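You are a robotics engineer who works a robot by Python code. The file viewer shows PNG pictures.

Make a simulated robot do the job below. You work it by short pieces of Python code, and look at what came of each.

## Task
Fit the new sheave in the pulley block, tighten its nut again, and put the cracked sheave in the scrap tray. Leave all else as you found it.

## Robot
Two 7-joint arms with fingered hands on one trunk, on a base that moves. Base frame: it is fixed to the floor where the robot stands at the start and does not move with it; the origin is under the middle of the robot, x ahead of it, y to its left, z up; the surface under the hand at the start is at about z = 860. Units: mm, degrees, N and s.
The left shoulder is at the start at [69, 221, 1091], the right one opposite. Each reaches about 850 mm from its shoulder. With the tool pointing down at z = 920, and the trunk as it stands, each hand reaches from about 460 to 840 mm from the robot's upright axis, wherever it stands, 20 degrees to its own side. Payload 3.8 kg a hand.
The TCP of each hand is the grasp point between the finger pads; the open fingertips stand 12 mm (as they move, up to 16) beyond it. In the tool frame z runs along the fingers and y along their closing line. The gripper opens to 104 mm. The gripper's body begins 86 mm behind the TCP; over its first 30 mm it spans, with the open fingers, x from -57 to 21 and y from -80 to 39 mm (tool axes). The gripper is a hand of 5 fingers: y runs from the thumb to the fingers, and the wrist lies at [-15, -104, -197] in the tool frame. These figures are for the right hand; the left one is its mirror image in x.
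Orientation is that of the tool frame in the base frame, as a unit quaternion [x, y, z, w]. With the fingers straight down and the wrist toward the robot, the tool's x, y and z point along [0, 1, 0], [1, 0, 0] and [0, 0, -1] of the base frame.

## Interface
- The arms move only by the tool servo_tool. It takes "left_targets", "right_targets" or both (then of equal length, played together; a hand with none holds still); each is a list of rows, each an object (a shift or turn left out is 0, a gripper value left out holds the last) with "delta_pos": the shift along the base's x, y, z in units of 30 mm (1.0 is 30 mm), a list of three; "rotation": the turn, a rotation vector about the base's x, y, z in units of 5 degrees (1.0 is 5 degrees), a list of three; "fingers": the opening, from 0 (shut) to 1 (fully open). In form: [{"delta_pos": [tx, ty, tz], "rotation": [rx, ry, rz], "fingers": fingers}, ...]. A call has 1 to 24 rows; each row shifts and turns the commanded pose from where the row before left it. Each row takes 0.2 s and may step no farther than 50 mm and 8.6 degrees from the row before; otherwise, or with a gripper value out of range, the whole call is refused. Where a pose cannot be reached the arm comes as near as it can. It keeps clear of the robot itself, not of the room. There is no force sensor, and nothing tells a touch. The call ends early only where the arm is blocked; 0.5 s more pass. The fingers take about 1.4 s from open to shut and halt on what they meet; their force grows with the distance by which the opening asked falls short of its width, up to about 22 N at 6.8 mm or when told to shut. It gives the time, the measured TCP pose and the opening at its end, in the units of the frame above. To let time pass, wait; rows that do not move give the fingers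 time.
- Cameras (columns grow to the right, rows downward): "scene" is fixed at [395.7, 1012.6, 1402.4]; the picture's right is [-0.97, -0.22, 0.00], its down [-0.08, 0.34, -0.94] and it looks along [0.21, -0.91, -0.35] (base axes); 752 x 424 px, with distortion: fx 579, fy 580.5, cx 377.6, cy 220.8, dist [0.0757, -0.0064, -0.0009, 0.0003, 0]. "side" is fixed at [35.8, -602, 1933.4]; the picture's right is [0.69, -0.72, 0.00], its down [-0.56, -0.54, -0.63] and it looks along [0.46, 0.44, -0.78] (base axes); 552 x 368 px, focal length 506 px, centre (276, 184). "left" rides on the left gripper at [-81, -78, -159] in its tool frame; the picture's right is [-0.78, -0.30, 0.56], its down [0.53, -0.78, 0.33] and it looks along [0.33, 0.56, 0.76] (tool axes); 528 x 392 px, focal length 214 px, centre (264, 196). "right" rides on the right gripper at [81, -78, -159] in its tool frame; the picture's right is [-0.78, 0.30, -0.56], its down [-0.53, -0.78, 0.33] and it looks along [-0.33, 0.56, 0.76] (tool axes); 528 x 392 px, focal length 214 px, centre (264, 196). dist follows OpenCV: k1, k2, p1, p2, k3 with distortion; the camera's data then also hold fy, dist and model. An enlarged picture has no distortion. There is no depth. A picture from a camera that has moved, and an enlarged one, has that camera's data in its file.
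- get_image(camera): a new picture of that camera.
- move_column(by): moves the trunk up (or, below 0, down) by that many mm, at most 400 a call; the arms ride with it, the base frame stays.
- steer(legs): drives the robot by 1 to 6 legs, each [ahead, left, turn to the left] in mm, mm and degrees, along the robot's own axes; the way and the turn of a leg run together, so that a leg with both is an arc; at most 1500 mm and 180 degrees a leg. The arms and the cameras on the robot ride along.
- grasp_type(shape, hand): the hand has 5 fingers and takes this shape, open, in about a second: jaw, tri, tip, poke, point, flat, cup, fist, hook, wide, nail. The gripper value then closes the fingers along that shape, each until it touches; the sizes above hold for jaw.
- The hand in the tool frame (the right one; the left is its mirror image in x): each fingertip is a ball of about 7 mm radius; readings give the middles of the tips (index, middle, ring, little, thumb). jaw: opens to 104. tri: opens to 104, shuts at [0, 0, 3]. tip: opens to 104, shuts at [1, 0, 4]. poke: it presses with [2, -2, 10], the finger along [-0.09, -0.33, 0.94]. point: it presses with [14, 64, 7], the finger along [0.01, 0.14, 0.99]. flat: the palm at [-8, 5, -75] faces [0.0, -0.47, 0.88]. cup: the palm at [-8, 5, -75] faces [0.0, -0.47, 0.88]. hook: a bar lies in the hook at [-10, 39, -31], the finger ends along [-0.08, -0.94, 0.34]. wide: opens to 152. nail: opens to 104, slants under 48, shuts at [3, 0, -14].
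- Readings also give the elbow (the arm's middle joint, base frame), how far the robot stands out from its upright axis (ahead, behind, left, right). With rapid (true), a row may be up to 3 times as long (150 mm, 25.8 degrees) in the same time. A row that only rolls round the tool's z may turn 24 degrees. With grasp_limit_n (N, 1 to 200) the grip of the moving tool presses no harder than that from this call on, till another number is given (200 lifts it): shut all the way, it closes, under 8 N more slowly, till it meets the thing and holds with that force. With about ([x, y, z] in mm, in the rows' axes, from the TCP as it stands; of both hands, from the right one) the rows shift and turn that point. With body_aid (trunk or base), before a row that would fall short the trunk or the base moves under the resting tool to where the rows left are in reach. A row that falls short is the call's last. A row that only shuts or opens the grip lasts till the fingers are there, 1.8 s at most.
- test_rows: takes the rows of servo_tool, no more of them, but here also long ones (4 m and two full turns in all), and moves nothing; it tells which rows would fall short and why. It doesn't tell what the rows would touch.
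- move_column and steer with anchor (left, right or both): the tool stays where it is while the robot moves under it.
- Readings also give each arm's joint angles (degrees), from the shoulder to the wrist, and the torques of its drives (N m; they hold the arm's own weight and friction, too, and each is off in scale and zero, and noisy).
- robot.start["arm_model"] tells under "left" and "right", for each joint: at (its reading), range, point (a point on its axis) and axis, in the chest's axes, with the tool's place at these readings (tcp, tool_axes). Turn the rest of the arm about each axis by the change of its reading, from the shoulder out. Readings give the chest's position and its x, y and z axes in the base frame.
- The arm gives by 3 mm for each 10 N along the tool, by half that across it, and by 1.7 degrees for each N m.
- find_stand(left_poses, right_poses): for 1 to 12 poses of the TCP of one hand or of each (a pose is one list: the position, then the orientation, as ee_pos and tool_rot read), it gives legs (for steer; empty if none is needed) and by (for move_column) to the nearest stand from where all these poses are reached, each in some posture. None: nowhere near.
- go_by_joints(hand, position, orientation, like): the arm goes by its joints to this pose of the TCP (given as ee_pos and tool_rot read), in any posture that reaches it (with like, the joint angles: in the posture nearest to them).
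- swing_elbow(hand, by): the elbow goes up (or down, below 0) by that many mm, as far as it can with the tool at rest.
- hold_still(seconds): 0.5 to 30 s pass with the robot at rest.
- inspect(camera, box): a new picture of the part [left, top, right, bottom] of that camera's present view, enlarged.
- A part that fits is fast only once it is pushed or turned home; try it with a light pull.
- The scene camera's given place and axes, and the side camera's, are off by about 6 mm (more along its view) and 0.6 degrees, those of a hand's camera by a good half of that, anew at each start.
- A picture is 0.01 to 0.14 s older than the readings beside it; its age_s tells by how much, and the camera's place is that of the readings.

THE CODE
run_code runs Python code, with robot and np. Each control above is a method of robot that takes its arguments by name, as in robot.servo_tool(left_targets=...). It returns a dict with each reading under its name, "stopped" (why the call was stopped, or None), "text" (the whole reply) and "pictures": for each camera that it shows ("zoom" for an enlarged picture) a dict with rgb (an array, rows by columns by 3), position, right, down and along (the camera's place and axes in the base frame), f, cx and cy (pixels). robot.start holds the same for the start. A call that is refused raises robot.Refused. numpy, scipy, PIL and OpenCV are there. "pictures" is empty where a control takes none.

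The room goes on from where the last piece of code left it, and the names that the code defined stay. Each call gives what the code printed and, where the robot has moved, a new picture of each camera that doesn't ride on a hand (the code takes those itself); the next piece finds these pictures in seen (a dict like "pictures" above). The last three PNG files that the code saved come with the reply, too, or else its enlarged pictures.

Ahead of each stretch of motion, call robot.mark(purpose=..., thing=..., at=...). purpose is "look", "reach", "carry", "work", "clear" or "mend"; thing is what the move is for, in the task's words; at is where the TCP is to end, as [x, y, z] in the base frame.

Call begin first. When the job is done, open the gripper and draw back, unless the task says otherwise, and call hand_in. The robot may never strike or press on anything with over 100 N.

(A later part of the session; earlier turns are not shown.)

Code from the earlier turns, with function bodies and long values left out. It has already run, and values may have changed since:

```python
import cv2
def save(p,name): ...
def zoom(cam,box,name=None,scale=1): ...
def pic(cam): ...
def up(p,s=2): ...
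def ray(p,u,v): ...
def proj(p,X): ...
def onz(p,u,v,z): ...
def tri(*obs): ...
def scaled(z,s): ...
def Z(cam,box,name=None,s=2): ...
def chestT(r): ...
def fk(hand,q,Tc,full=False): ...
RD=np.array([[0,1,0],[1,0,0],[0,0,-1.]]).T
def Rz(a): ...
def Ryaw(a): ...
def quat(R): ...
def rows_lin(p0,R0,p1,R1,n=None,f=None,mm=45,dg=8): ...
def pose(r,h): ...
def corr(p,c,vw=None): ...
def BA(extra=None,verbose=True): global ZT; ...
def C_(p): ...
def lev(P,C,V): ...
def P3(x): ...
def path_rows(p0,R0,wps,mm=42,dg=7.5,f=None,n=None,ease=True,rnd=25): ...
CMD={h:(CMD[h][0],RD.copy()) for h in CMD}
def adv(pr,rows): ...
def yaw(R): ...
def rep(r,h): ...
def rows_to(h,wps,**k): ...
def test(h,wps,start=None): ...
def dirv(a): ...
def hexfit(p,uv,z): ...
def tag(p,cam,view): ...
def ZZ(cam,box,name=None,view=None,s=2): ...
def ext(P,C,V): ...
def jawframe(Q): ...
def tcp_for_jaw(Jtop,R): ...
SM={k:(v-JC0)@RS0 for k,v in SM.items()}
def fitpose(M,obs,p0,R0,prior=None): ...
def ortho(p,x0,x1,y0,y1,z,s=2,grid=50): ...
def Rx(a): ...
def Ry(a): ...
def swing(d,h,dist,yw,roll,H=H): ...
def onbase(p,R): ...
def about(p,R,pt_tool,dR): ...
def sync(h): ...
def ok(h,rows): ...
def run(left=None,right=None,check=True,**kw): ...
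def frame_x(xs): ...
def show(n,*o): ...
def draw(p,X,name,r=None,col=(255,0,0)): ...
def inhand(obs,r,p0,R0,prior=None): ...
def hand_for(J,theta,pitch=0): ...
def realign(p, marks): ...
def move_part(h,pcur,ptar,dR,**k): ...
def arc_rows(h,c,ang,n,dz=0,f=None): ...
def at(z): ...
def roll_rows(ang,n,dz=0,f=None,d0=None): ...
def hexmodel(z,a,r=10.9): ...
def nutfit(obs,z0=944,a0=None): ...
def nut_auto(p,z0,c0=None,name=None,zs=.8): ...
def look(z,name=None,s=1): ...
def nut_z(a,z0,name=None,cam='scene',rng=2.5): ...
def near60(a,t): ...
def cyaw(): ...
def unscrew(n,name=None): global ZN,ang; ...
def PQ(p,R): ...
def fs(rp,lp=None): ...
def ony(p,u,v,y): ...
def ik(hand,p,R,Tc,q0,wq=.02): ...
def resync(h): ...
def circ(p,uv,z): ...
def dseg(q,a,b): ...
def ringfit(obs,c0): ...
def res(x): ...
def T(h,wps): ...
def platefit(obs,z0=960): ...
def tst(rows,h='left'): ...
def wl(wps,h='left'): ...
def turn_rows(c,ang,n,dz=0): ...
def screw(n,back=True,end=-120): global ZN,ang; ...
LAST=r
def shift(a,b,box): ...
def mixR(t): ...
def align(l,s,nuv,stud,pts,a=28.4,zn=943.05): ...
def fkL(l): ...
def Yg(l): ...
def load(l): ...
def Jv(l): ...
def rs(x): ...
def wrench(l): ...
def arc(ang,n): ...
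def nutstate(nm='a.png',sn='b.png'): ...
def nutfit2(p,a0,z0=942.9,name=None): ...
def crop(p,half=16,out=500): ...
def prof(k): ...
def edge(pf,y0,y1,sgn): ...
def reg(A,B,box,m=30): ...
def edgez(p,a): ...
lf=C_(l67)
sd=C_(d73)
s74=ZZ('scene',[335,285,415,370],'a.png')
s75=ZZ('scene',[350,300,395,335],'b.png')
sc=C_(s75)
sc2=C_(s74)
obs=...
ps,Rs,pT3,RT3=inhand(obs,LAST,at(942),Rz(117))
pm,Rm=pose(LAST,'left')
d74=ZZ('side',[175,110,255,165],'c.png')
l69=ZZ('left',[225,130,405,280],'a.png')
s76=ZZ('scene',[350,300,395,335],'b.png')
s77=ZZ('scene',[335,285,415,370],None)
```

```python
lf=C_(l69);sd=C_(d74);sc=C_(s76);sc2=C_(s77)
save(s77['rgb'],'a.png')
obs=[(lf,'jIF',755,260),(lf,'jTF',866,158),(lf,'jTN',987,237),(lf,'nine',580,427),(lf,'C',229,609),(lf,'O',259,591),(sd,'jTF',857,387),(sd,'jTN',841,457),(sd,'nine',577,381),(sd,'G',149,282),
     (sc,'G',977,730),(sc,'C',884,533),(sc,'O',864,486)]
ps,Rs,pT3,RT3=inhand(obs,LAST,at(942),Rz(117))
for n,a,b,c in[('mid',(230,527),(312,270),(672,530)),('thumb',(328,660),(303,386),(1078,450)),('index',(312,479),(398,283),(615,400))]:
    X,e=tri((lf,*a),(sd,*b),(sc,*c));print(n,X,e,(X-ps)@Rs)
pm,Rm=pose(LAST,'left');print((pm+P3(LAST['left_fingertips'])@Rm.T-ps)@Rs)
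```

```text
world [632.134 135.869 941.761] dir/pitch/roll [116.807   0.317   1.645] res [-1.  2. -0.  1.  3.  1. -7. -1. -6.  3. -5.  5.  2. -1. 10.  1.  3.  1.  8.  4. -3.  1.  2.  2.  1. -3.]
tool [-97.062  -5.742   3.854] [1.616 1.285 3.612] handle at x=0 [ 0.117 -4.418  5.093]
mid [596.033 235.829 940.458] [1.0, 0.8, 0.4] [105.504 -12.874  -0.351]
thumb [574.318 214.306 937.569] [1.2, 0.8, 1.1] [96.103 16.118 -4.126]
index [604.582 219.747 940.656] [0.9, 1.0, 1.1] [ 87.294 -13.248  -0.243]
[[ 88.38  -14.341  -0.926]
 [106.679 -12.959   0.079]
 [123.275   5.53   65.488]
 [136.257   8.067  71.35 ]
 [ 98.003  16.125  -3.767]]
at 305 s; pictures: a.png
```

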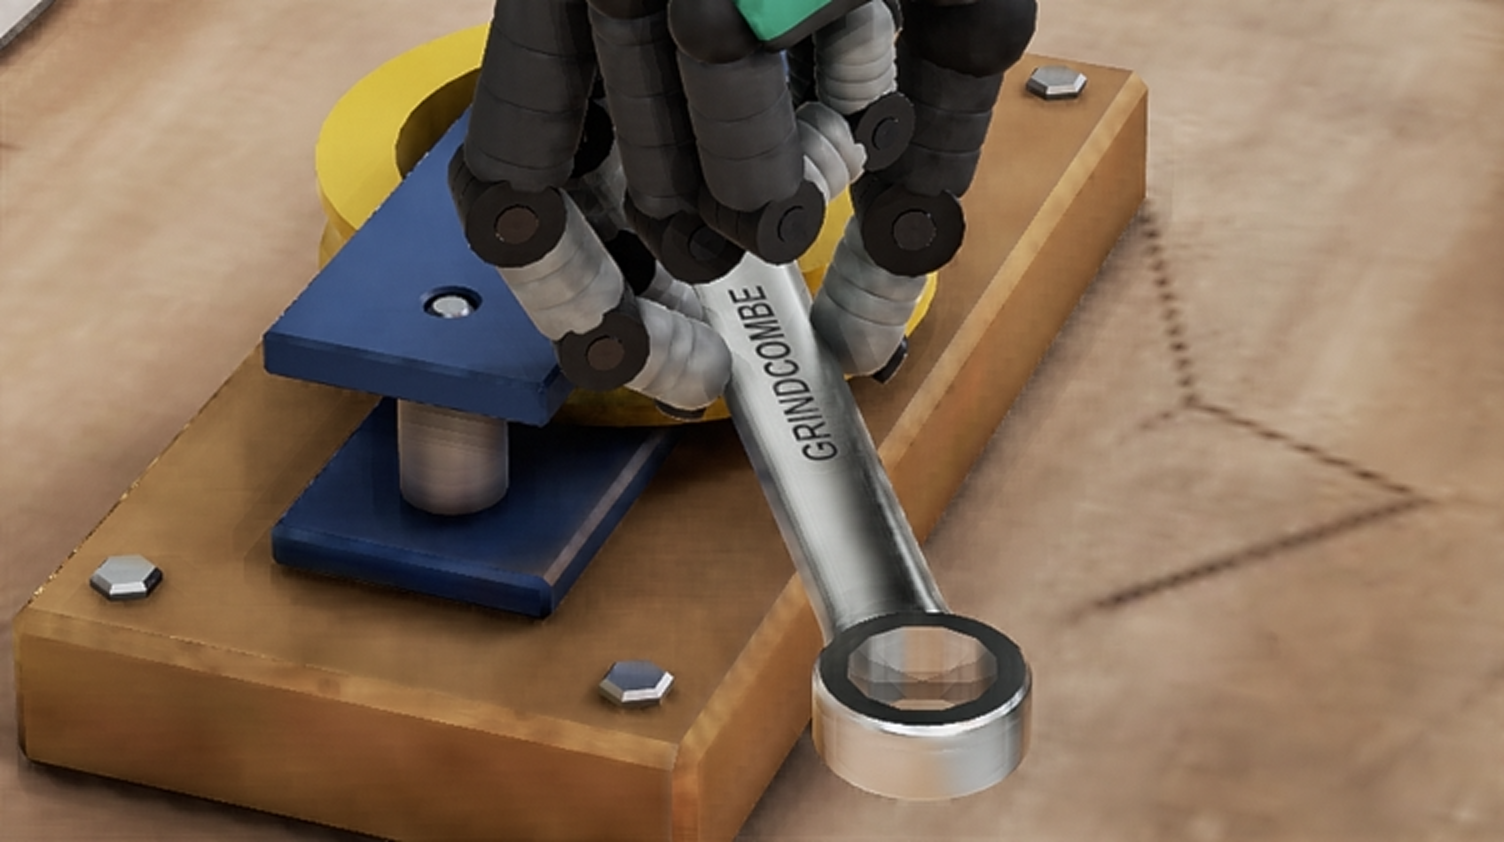

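```python
ls=[]
def norm(p,f=1016,cx=119,cy=456):
    s=f/p['f'];M=np.array([[s,0,cx-s*p['cx']],[0,s,cy-s*p['cy']]]);return cv2.warpAffine(p['rgb'],M,(1056,784),flags=cv2.INTER_CUBIC)
ims=[norm(globals()[k]) for k in('l14','l17','l18','l19','l54','l69')]
im=np.vstack([np.hstack(ims[0:2]),np.hstack(ims[2:4]),np.hstack(ims[4:6])])
save(cv2.resize(im,None,fx=.7,fy=.7,interpolation=cv2.INTER_AREA),'a.png')
```

```text
at 305 s; pictures: a.png
```

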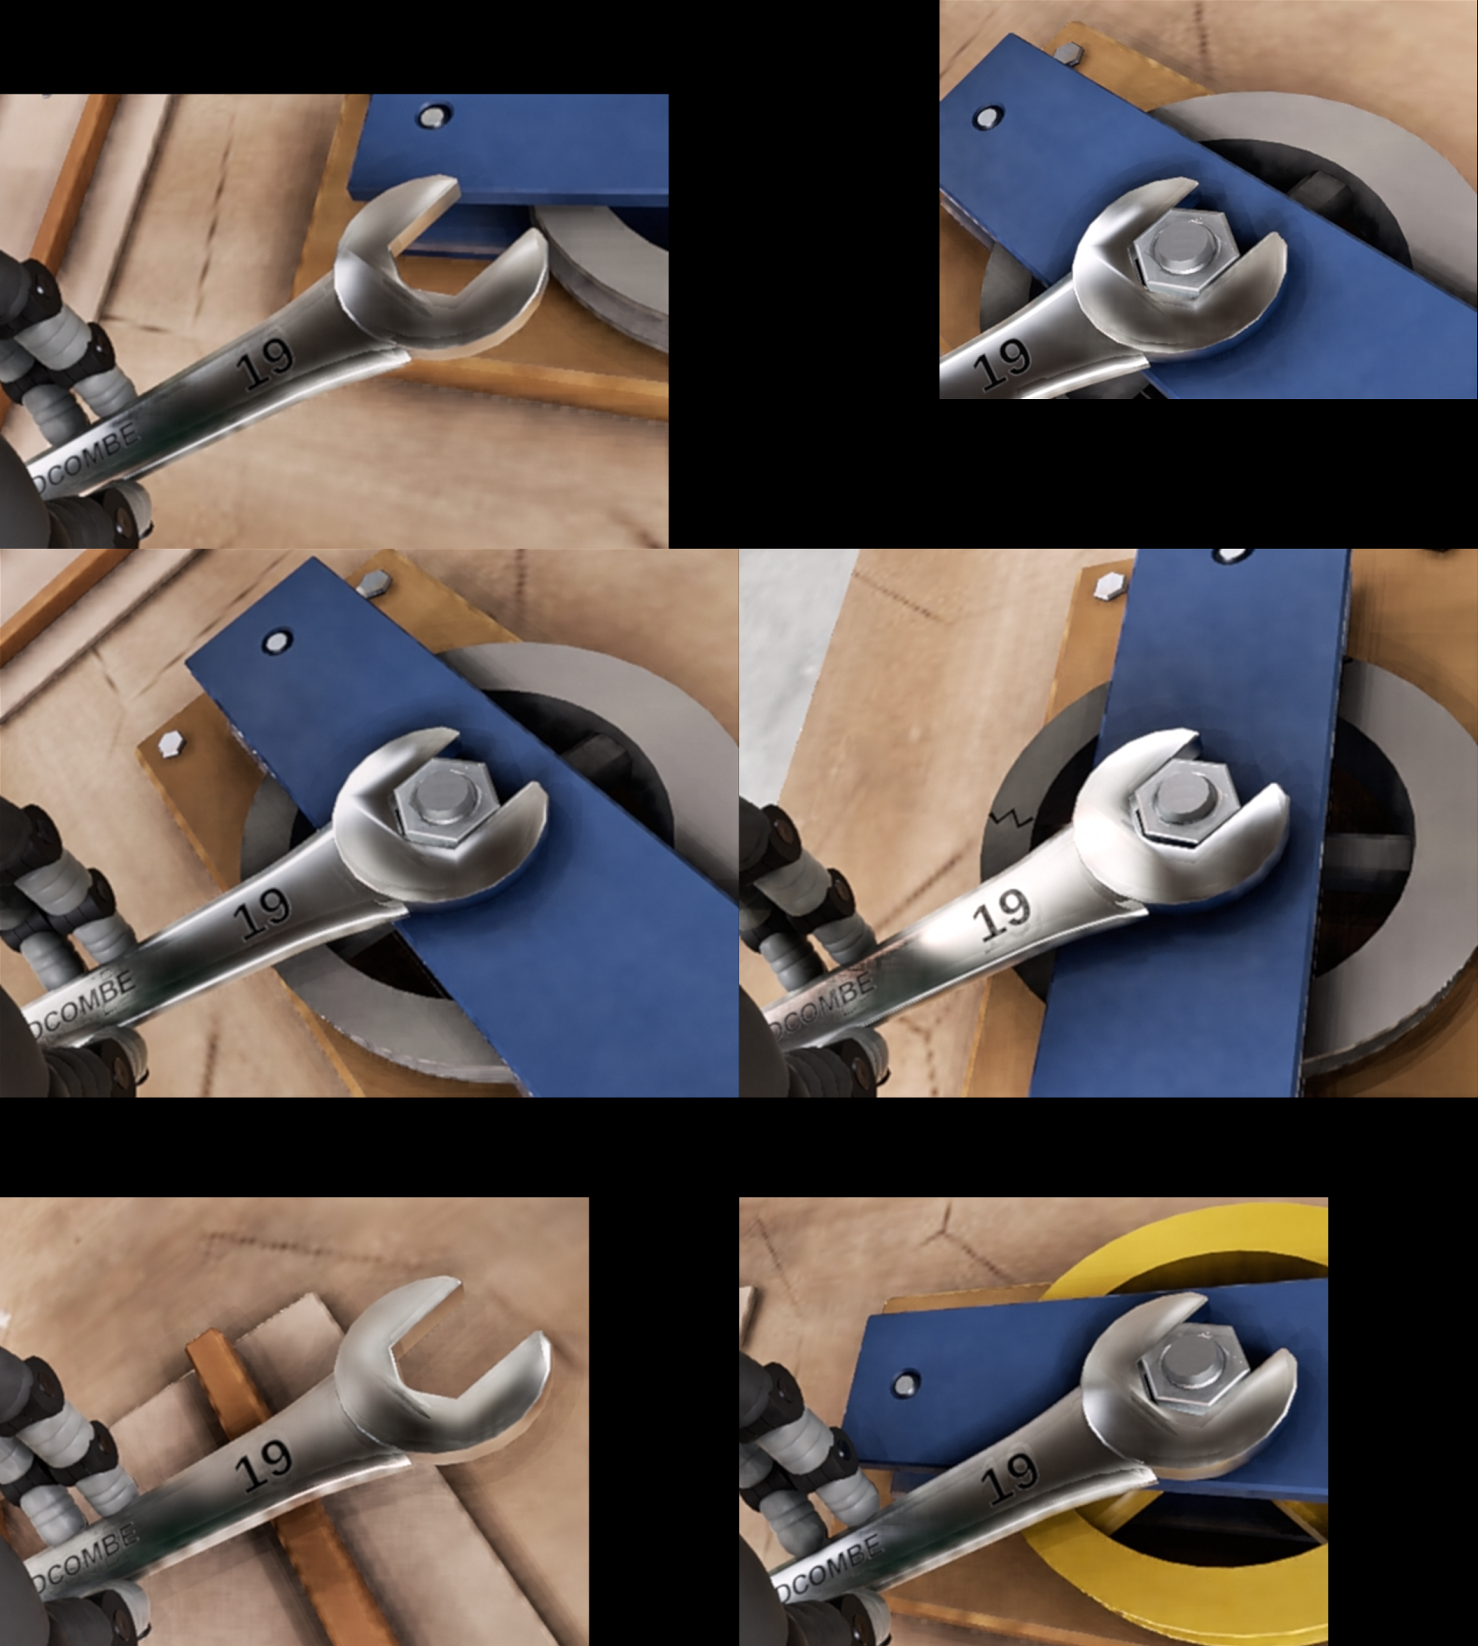

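```python
robot.mark(purpose='carry',thing='spanner',at=[705,435.4,886])
pc,Rc=CMD['left'];jd=dirv(312.8)
r=run(left=rows_to('left',[(pc-jd*25+[0,0,0.5],Rc)],n=6))
print(r['left_fingertips'],wrench(r))
d75=ZZ('side',[175,110,255,165],'c.png')
l70=ZZ('left',[225,130,405,280],'a.png')
s78=ZZ('scene',[335,285,425,380],'b.png')
print(nut_auto(C_(d75),942.8))
```

```text
t=306.2 left pos [574.  241.9 944.8] yaw 28.7 err [ 1.401 -0.077 -0.812] [ 0.056 -0.026 -0.022] w 0.1 stop None
   q [144.4, 67.8, -124.7, 135.4, 65.2, -83.9, 95.8] tq [8.68, -5.55, 6.5, -1.62, -0.37, 0.26, -0.18] chest [139.5, -0.6, 1099.5]
[[-9.5, 5.3, 4.6], [10.0, 6.9, 3.8], [24.4, -7.6, -56.1], [36.4, -8.8, -62.2], [0.9, -8.5, 2.8]] (array([-0.22, -0.37, -1.7 ,  0.07,  0.05,  0.07]), np.float64(0.11))
(np.float64(13.6), array([632.9, 135.6]), np.float64(35.4))
at 307 s; pictures: scene, side, c.png, a.png, b.png
```

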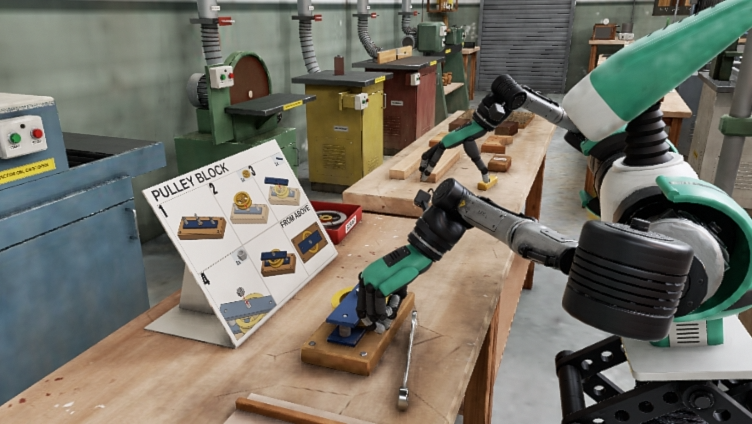

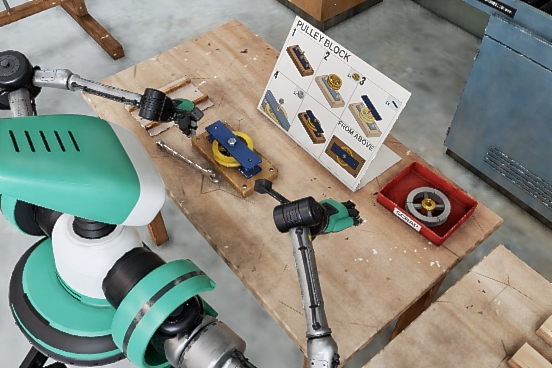

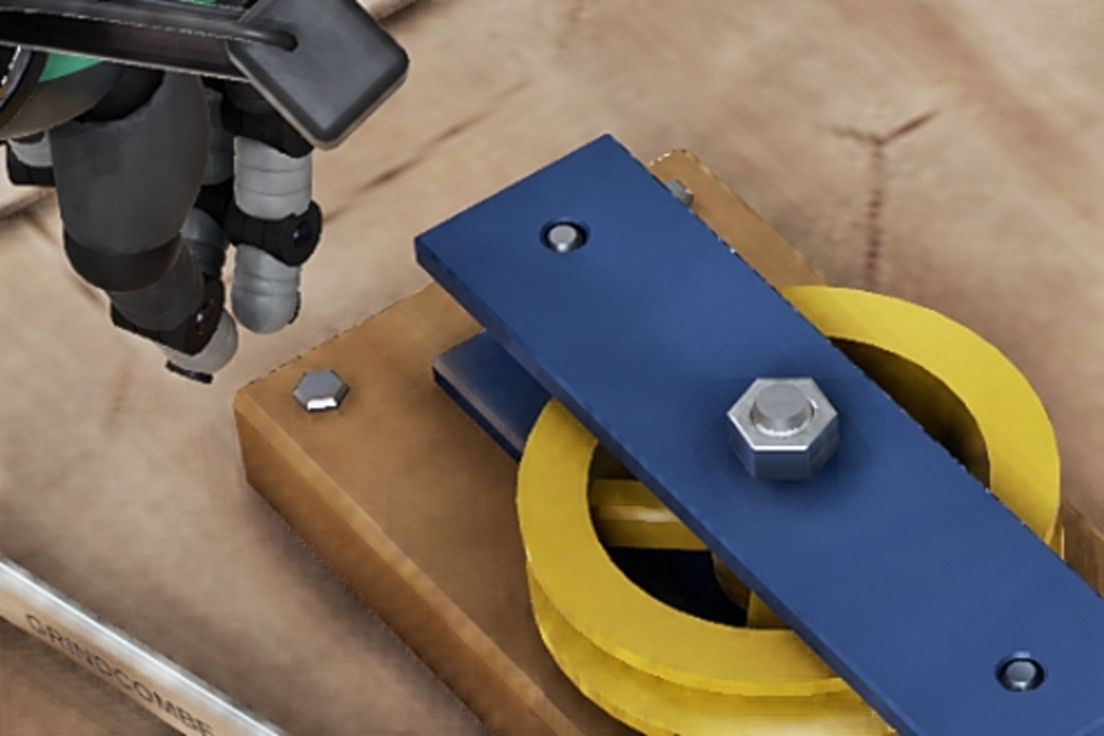

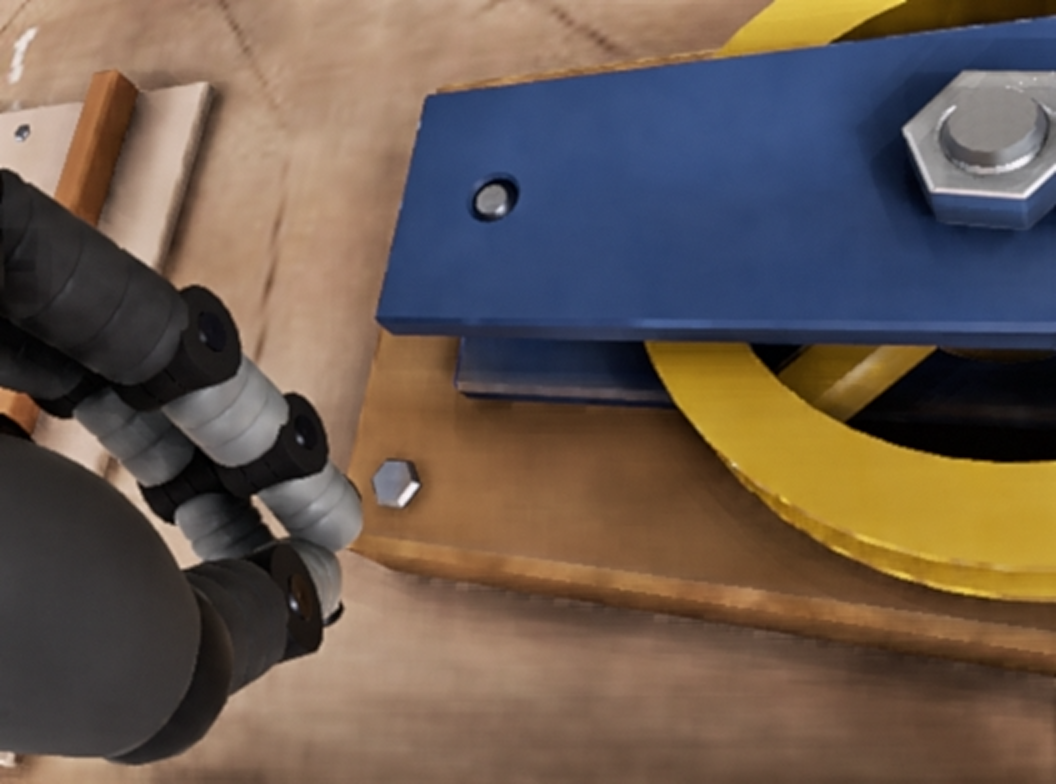

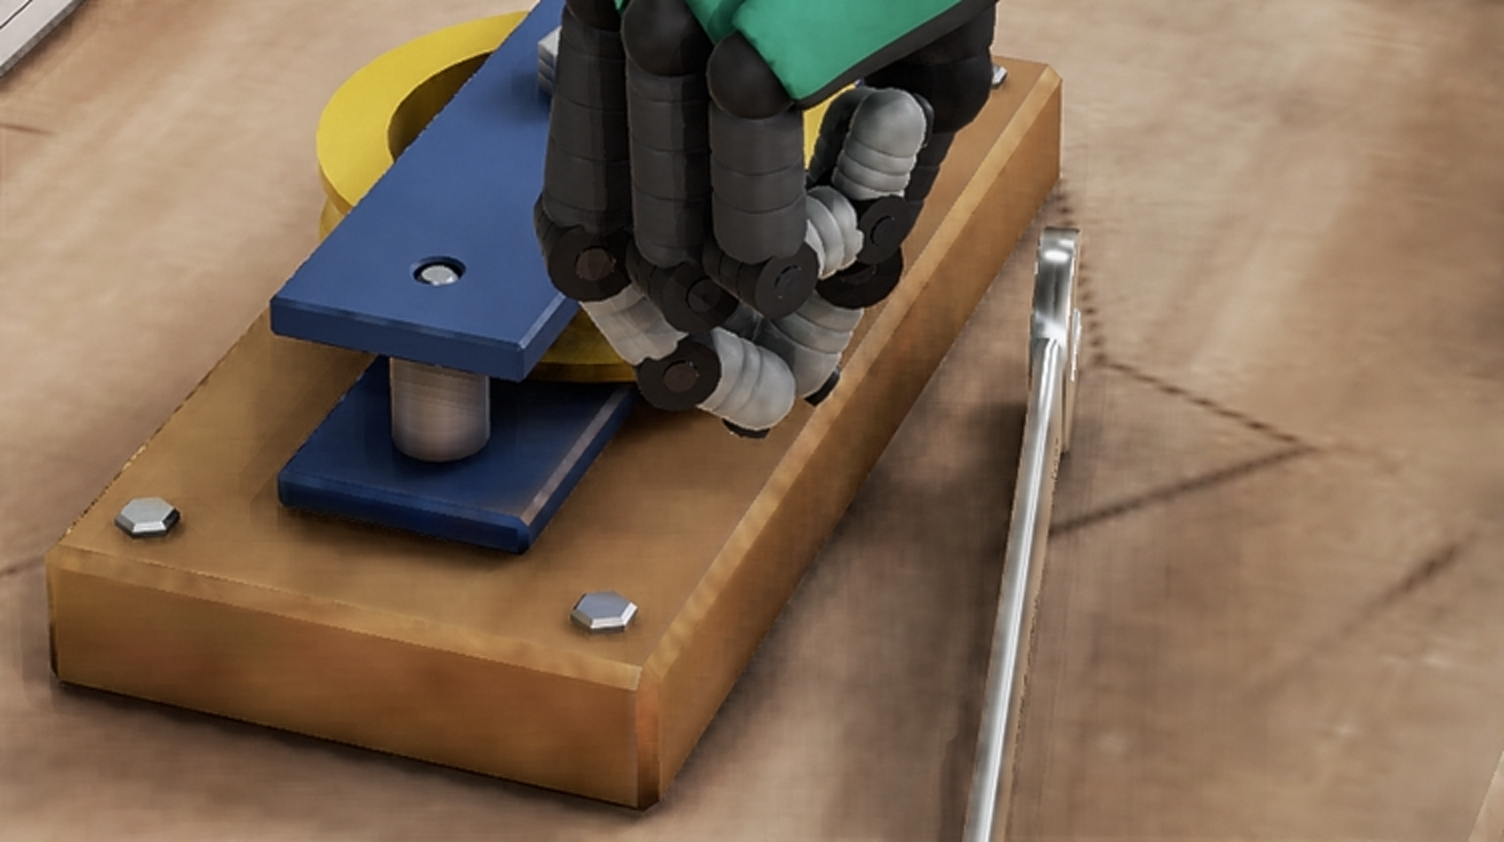

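```python
s79=ZZ('scene',[350,300,460,420],'a.png')
d76=ZZ('side',[145,130,235,195],'b.png')
l71=ZZ('left',[200,150,528,392],'c.png')
```

```text
at 307 s; pictures: a.png, b.png, c.png
```

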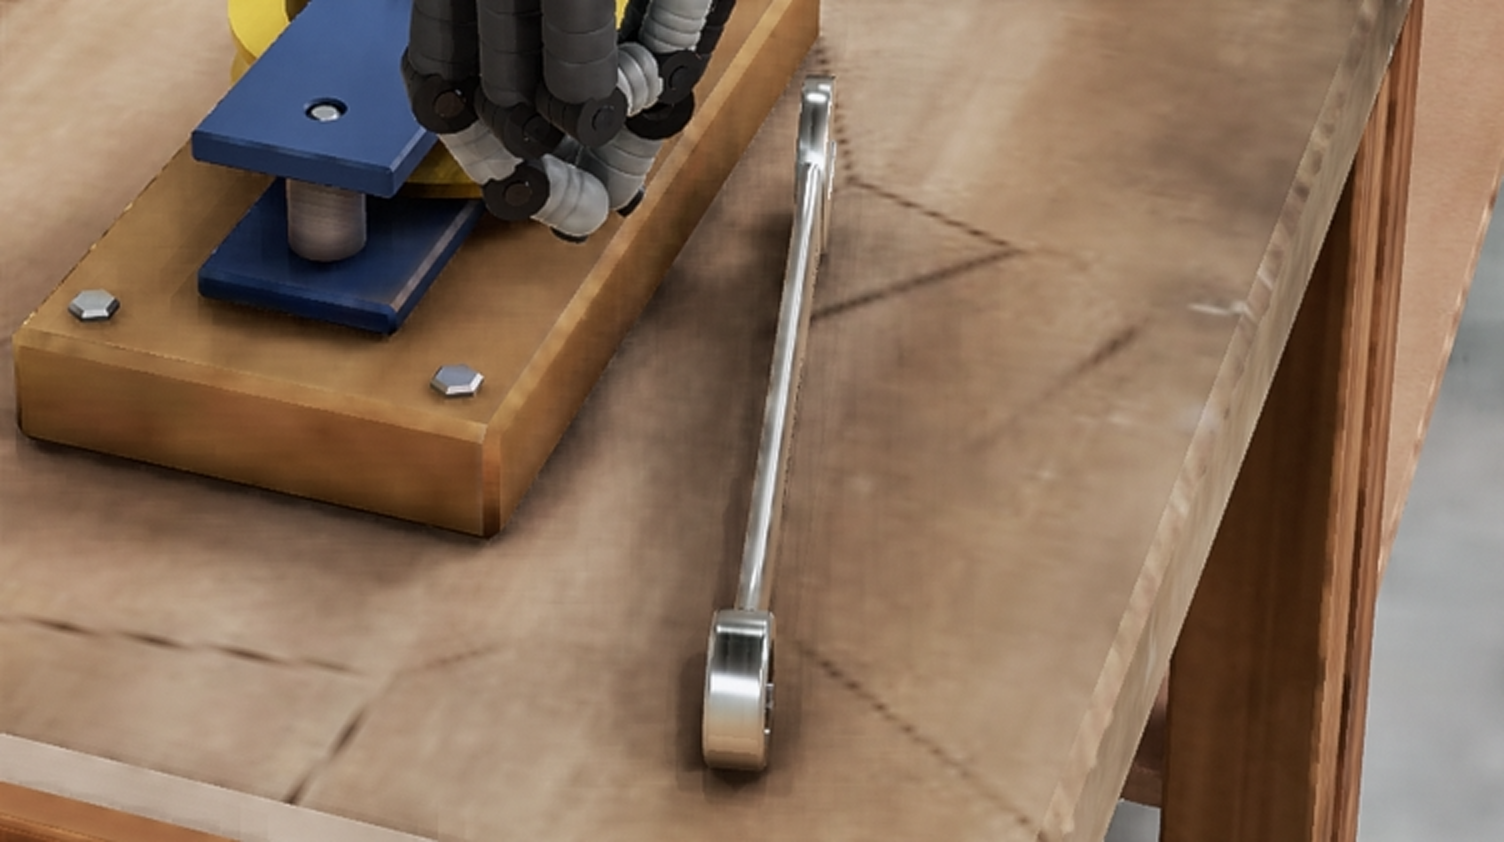

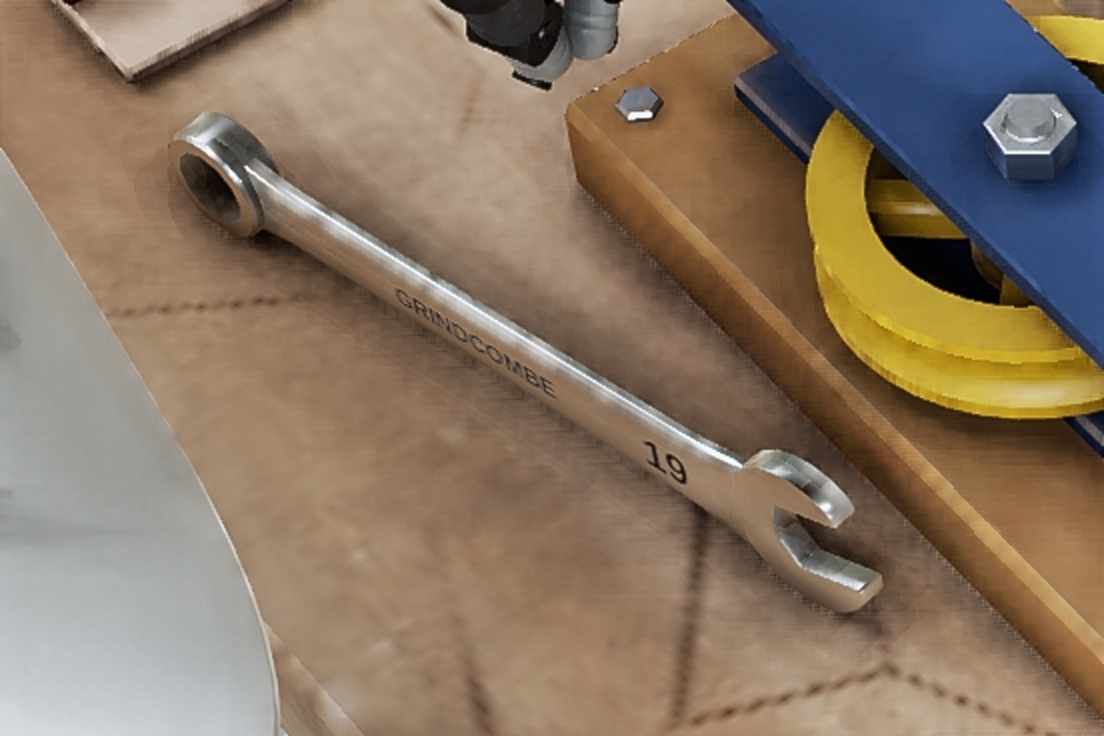

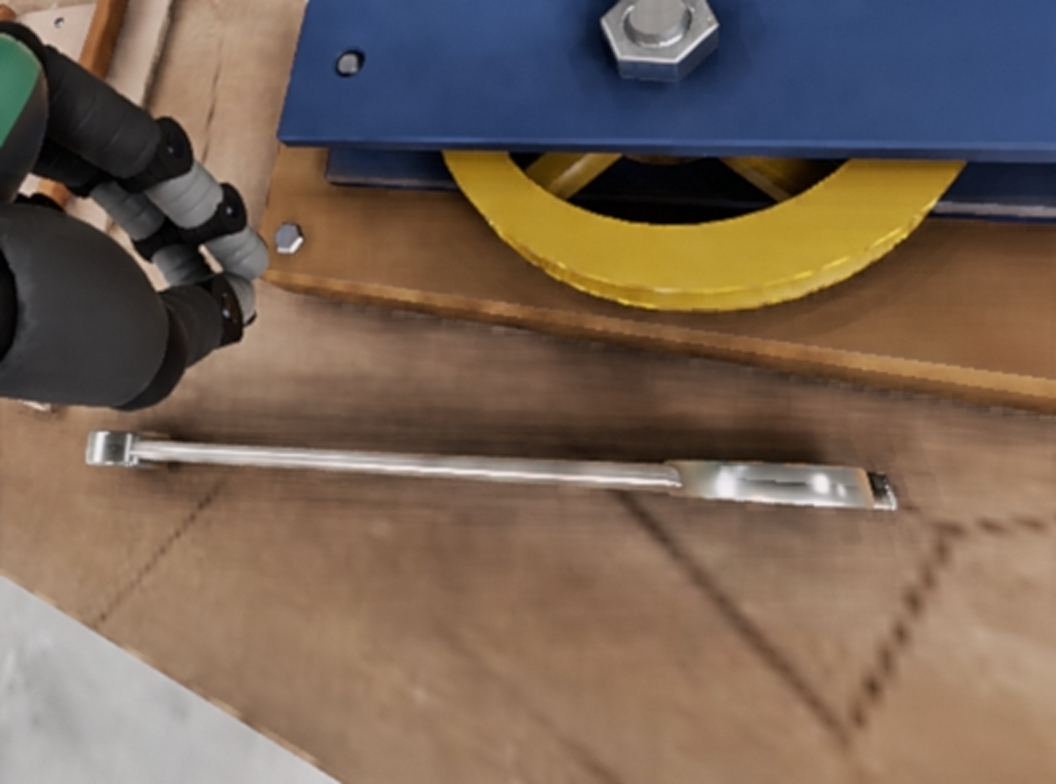

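```python
sc=C_(s79);sd=C_(d76);lf=C_(l71)
obs=[(sd,'jIF',776,508),(sd,'jTF',836,528),(sd,'jIN',799,568),(sd,'jTN',864,591),(sd,'nine',676,469),(sd,'G',404,299),(sd,'C',480,350),(sd,'O',498,359),(sd,'ringT',211,187),
     (sc,[202.9,-15,-3.5],744,626),(lf,[202.9,-15,-3.5],112,448),(lf,[22,-10.5,-3.5],678,475)]
R0=Rz(100)@Rx(-90)
print(R0)
ps,Rs,e=fitpose(SM,obs[:9]+obs[-1:],[555,130,880],R0,prior=lambda p,R:[(p+R@P3([202.9,0,-3.5]))[2]*3-(859.7+15)*3,R[2,2]*200]);print(ps,Rs,np.round(e))
print('ring top surf',tri((sc,744,630),(lf,112,448),(sd,225,130)))
print('jaw tip F mid',tri((sc,819,79),(lf,870,488),(sd,845,519)))
print('handle start top',tri((sc,815,166),(lf,678,475),(sd,742,463)))
print('handle end top',tri((sc,752,607),(lf,138,450),(sd,256,164)))
for k,v in(('ring',[202.9,0,-3.5]),('s92',[92,1,-3.5]),('jaw',[0,0,-4]),('tipF',[-12.2,-13.9,-4]),('h22',[22,-10.5,-3.5])):print(k,ps+Rs@P3(v))
print('base corner',onz(sc,490,536,859.7),onz(sd,578,185,859.7),onz(sd,1104,715,859.7))
```

```text
[[-0.174 -0.    -0.985]
 [ 0.985 -0.    -0.174]
 [ 0.    -1.     0.   ]]
[539.38  119.237 882.304] [[-0.099 -0.001 -0.995]
 [ 0.994 -0.045 -0.099]
 [-0.044 -0.999  0.006]] [ 1. -1.  0.  0.  4.  1. -0.  3.  3. -1.  2.  1. -2. -6. -1. -3. -3.  1. -1.  5. -4.  1.]
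ring top surf (array([524.133, 319.223, 887.496]), [1.1, 1.1, 1.9])
jaw tip F mid (array([544.337, 108.616, 897.051]), [0.6, 0.3, 0.6])
handle start top (array([540.796, 141.768, 892.145]), [1.0, 1.0, 0.2])
handle end top (array([524.483, 307.987, 884.728]), [0.9, 0.3, 0.8])
ring [522.724 321.282 873.287]
s92 [533.73  210.994 877.206]
jaw [543.36  119.634 882.281]
tipF [544.588 108.127 896.708]
h22 [540.692 141.923 891.798]
base corner [591.29  262.429 859.7  ] [589.11  265.166 859.7  ] [564.044  44.873 859.7  ]
at 307 s; pictures: none, as the robot has not moved
```

```python
SP=(ps.copy(),Rs.copy())
hc=ps+Rs@P3([92,1,-3.5])
Rg=Rz(5.7)@Rx(-2.5)@RD
tg=hc-Rg@P3([0,-1,3.7])+[0,0,2.3]
print(tg,Rg[:,0],Rs[:,0])
robot.mark(purpose='mend',thing='spanner',at=[float(v) for v in tg])
pc,Rc=CMD['left']
rows=rows_to('left',[((tg[0],tg[1],925),Rg),(tg,Rg)],n=9,f=0.30,rnd=18)
r=run(left=rows,grasp_limit_n=14)
print(r['left_fingertips'])
s80=ZZ('scene',[370,325,440,385],'a.png')
d77=ZZ('side',[145,130,235,195],'b.png')
l72=ZZ('left',[225,130,405,280],'c.png')
```

```text
[534.709 211.254 883.202] [-0.099  0.994 -0.044] [-0.099  0.994 -0.044]
t=309.0 left pos [535.4 211.6 881. ] yaw 5.7 err [ 0.691  0.346 -2.202] [ 0.237 -0.189 -0.019] w 32.2 stop None
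   q [131.7, 78.2, -124.6, 143.6, 53.2, -69.6, 79.2] tq [6.7, -4.42, 6.06, -0.08, -0.46, 0.62, -0.23] chest [138.4, -0.5, 1101.3]
[[-9.0, 23.1, 4.1], [8.5, 23.2, 4.8], [25.0, -7.5, -56.3], [36.4, -8.8, -62.2], [0.7, -23.0, 2.2]]
at 309 s; pictures: scene, side, a.png, b.png, c.png
```

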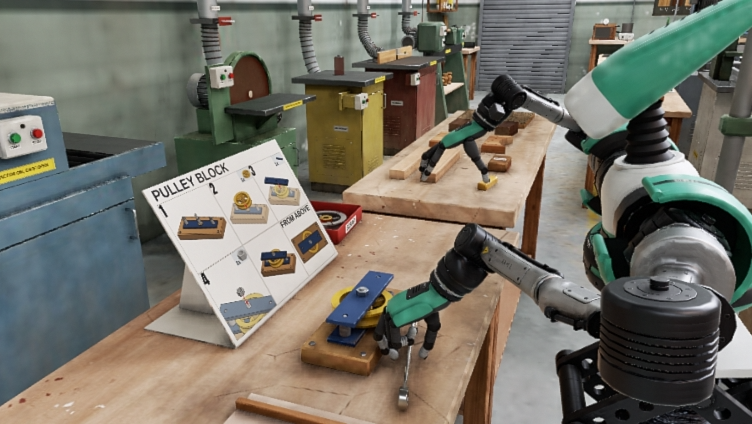

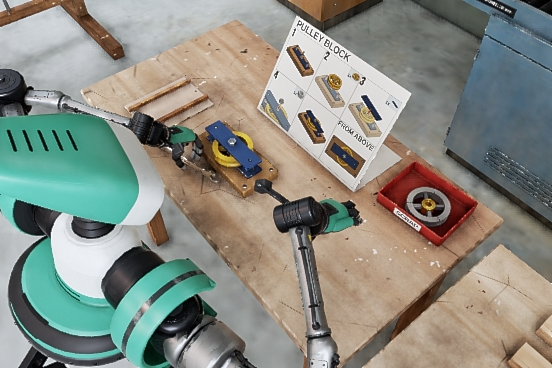

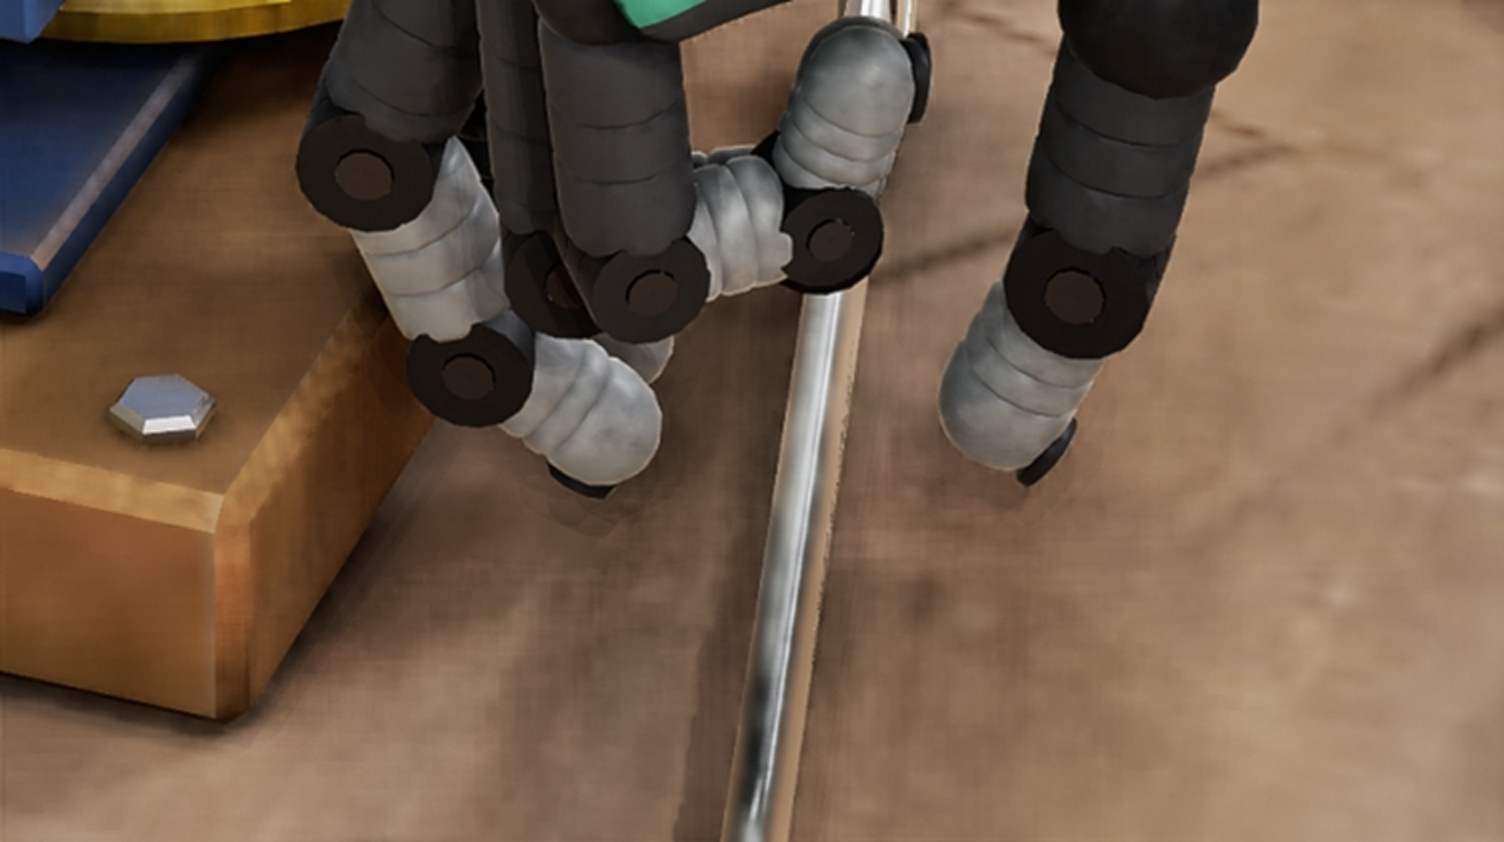

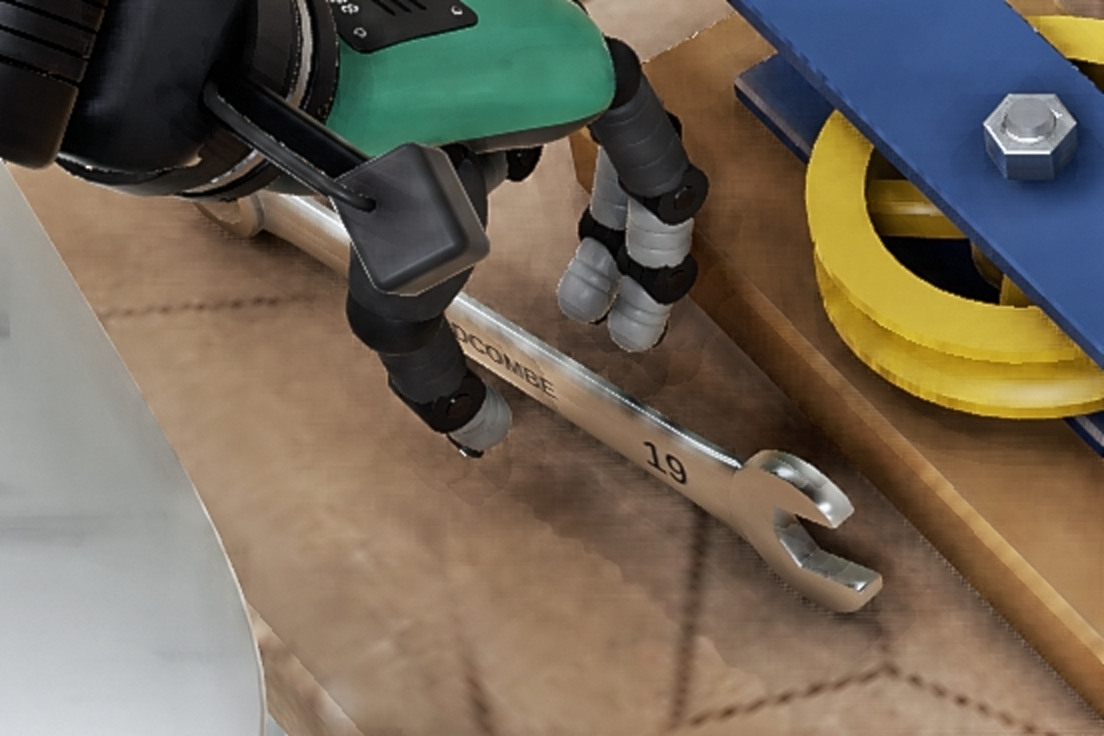

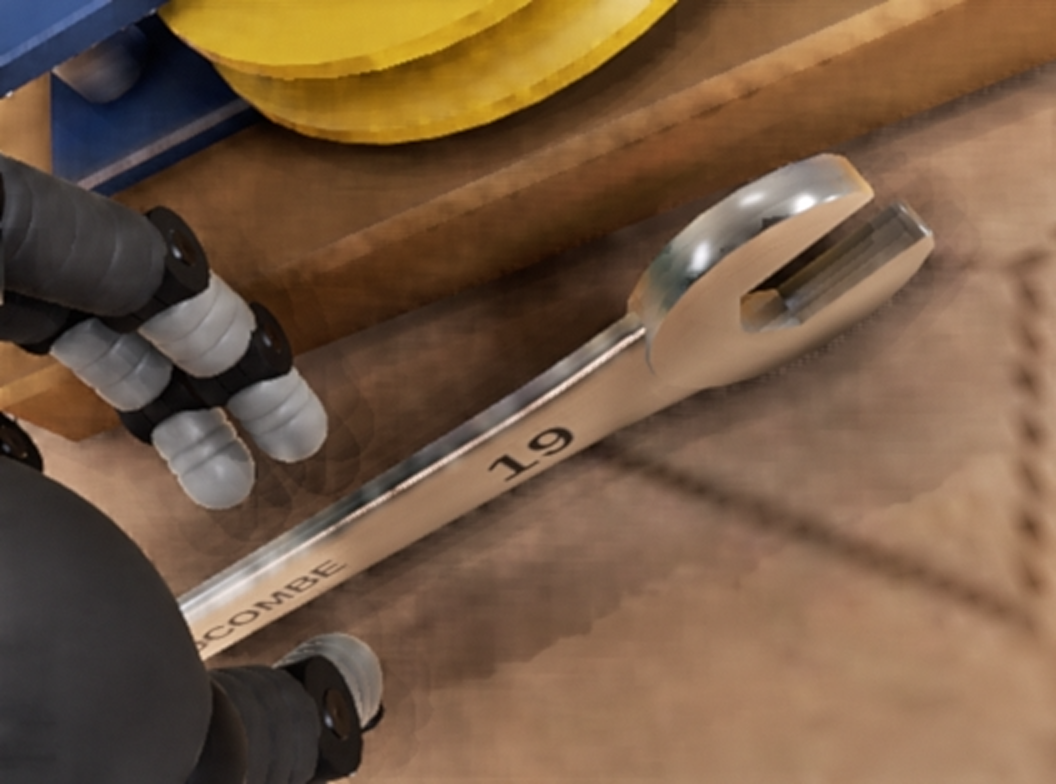

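```python
sc=C_(s80);sd=C_(d77);lf=C_(l72);ps,Rs=SP
for n,a,b,c in[('mid',(218,472),(584,296),(602,425)),('thumb',(340,675),(482,421),(1000,408))]:
    X,e=tri((lf,*a),(sd,*b),(sc,*c));print(n,X,e,(X-ps)@Rs)
X,e=tri((lf,291,426),(sd,636,324));print('index',X,e,(X-ps)@Rs)
for n,a,b in[('E',(330,569),(548,387)),('O',(250,622),(498,359)),('nine',(552,441),(676,469))]:
    X,e=tri((lf,*a),(sd,*b));print(n,X,e,(X-ps)@Rs)
pm,Rm=pose(LAST,'left');print((pm+P3(LAST['left_fingertips'])@Rm.T-ps)@Rs)
```

```text
mid [557.471 221.958 877.023] [0.5, 0.5, 0.1] [100.551   0.664 -28.211]
thumb [513.92  208.248 877.151] [0.7, 0.4, 0.3] [91.239  1.201 16.484]
index [560.102 205.698 876.499] [0.0, 0.0] [ 84.149   1.911 -29.221]
E [531.858 205.368 876.754] [0.1, 0.1] [86.613  1.705 -1.082]
O [531.488 225.701 871.037] [0.4, 0.4] [107.116   6.508  -2.761]
nine [536.016 162.574 877.524] [0.2, 0.2] [43.626  2.843 -0.974]
[[ 83.274   1.106 -28.333]
 [100.777   1.726 -28.448]
 [117.018 -59.16    2.811]
 [128.392 -65.099   4.16 ]
 [ 92.991  -0.409  17.778]]
at 309 s; pictures: none, as the robot has not moved
```

```python
r=run(left=[{'fingers':0}],grasp_limit_n=14)
print(r['left_fingertips'])
r=run(left=[{'delta_pos':[0,0,4/30]},{'delta_pos':[0,0,6/30]},{'delta_pos':[0,0,4/30]}])
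print(r['left_fingertips'])
s81=ZZ('scene',[350,295,460,415],'a.png')
d78=ZZ('side',[145,130,235,195],'b.png')
l73=ZZ('left',[225,130,405,280],'c.png')
```

```text
t=310.9 left pos [535.2 211.8 881. ] yaw 5.7 err [ 0.491  0.546 -2.202] [ 0.237 -0.189 -0.019] w 2.2 stop None
   q [131.7, 78.2, -124.6, 143.6, 53.2, -69.7, 79.2] tq [6.89, -4.58, 6.18, -0.06, -0.56, 0.53, -0.17] chest [138.4, -0.5, 1101.3]
[[-8.9, 6.3, 3.5], [9.1, 5.9, 4.0], [24.7, -6.5, -57.2], [36.3, -7.3, -64.1], [-0.1, -9.8, 3.0]]
t=311.9 left pos [536.2 210.6 895.3] yaw 5.7 err [ 1.491 -0.654 -1.902] [ 0.237 -0.189 -0.019] w 1.4 stop None
   q [133.1, 78.6, -122.6, 143.7, 56.4, -71.0, 77.7] tq [7.88, -4.49, 6.7, -0.21, -0.4, 0.53, -0.18] chest [138.6, -0.4, 1101.3]
[[-8.5, 6.2, 3.2], [9.0, 4.5, 4.3], [25.1, -6.1, -64.0], [36.2, -6.7, -70.0], [-0.1, -9.8, 3.0]]
at 312 s; pictures: scene, side, a.png, b.png, c.png
```

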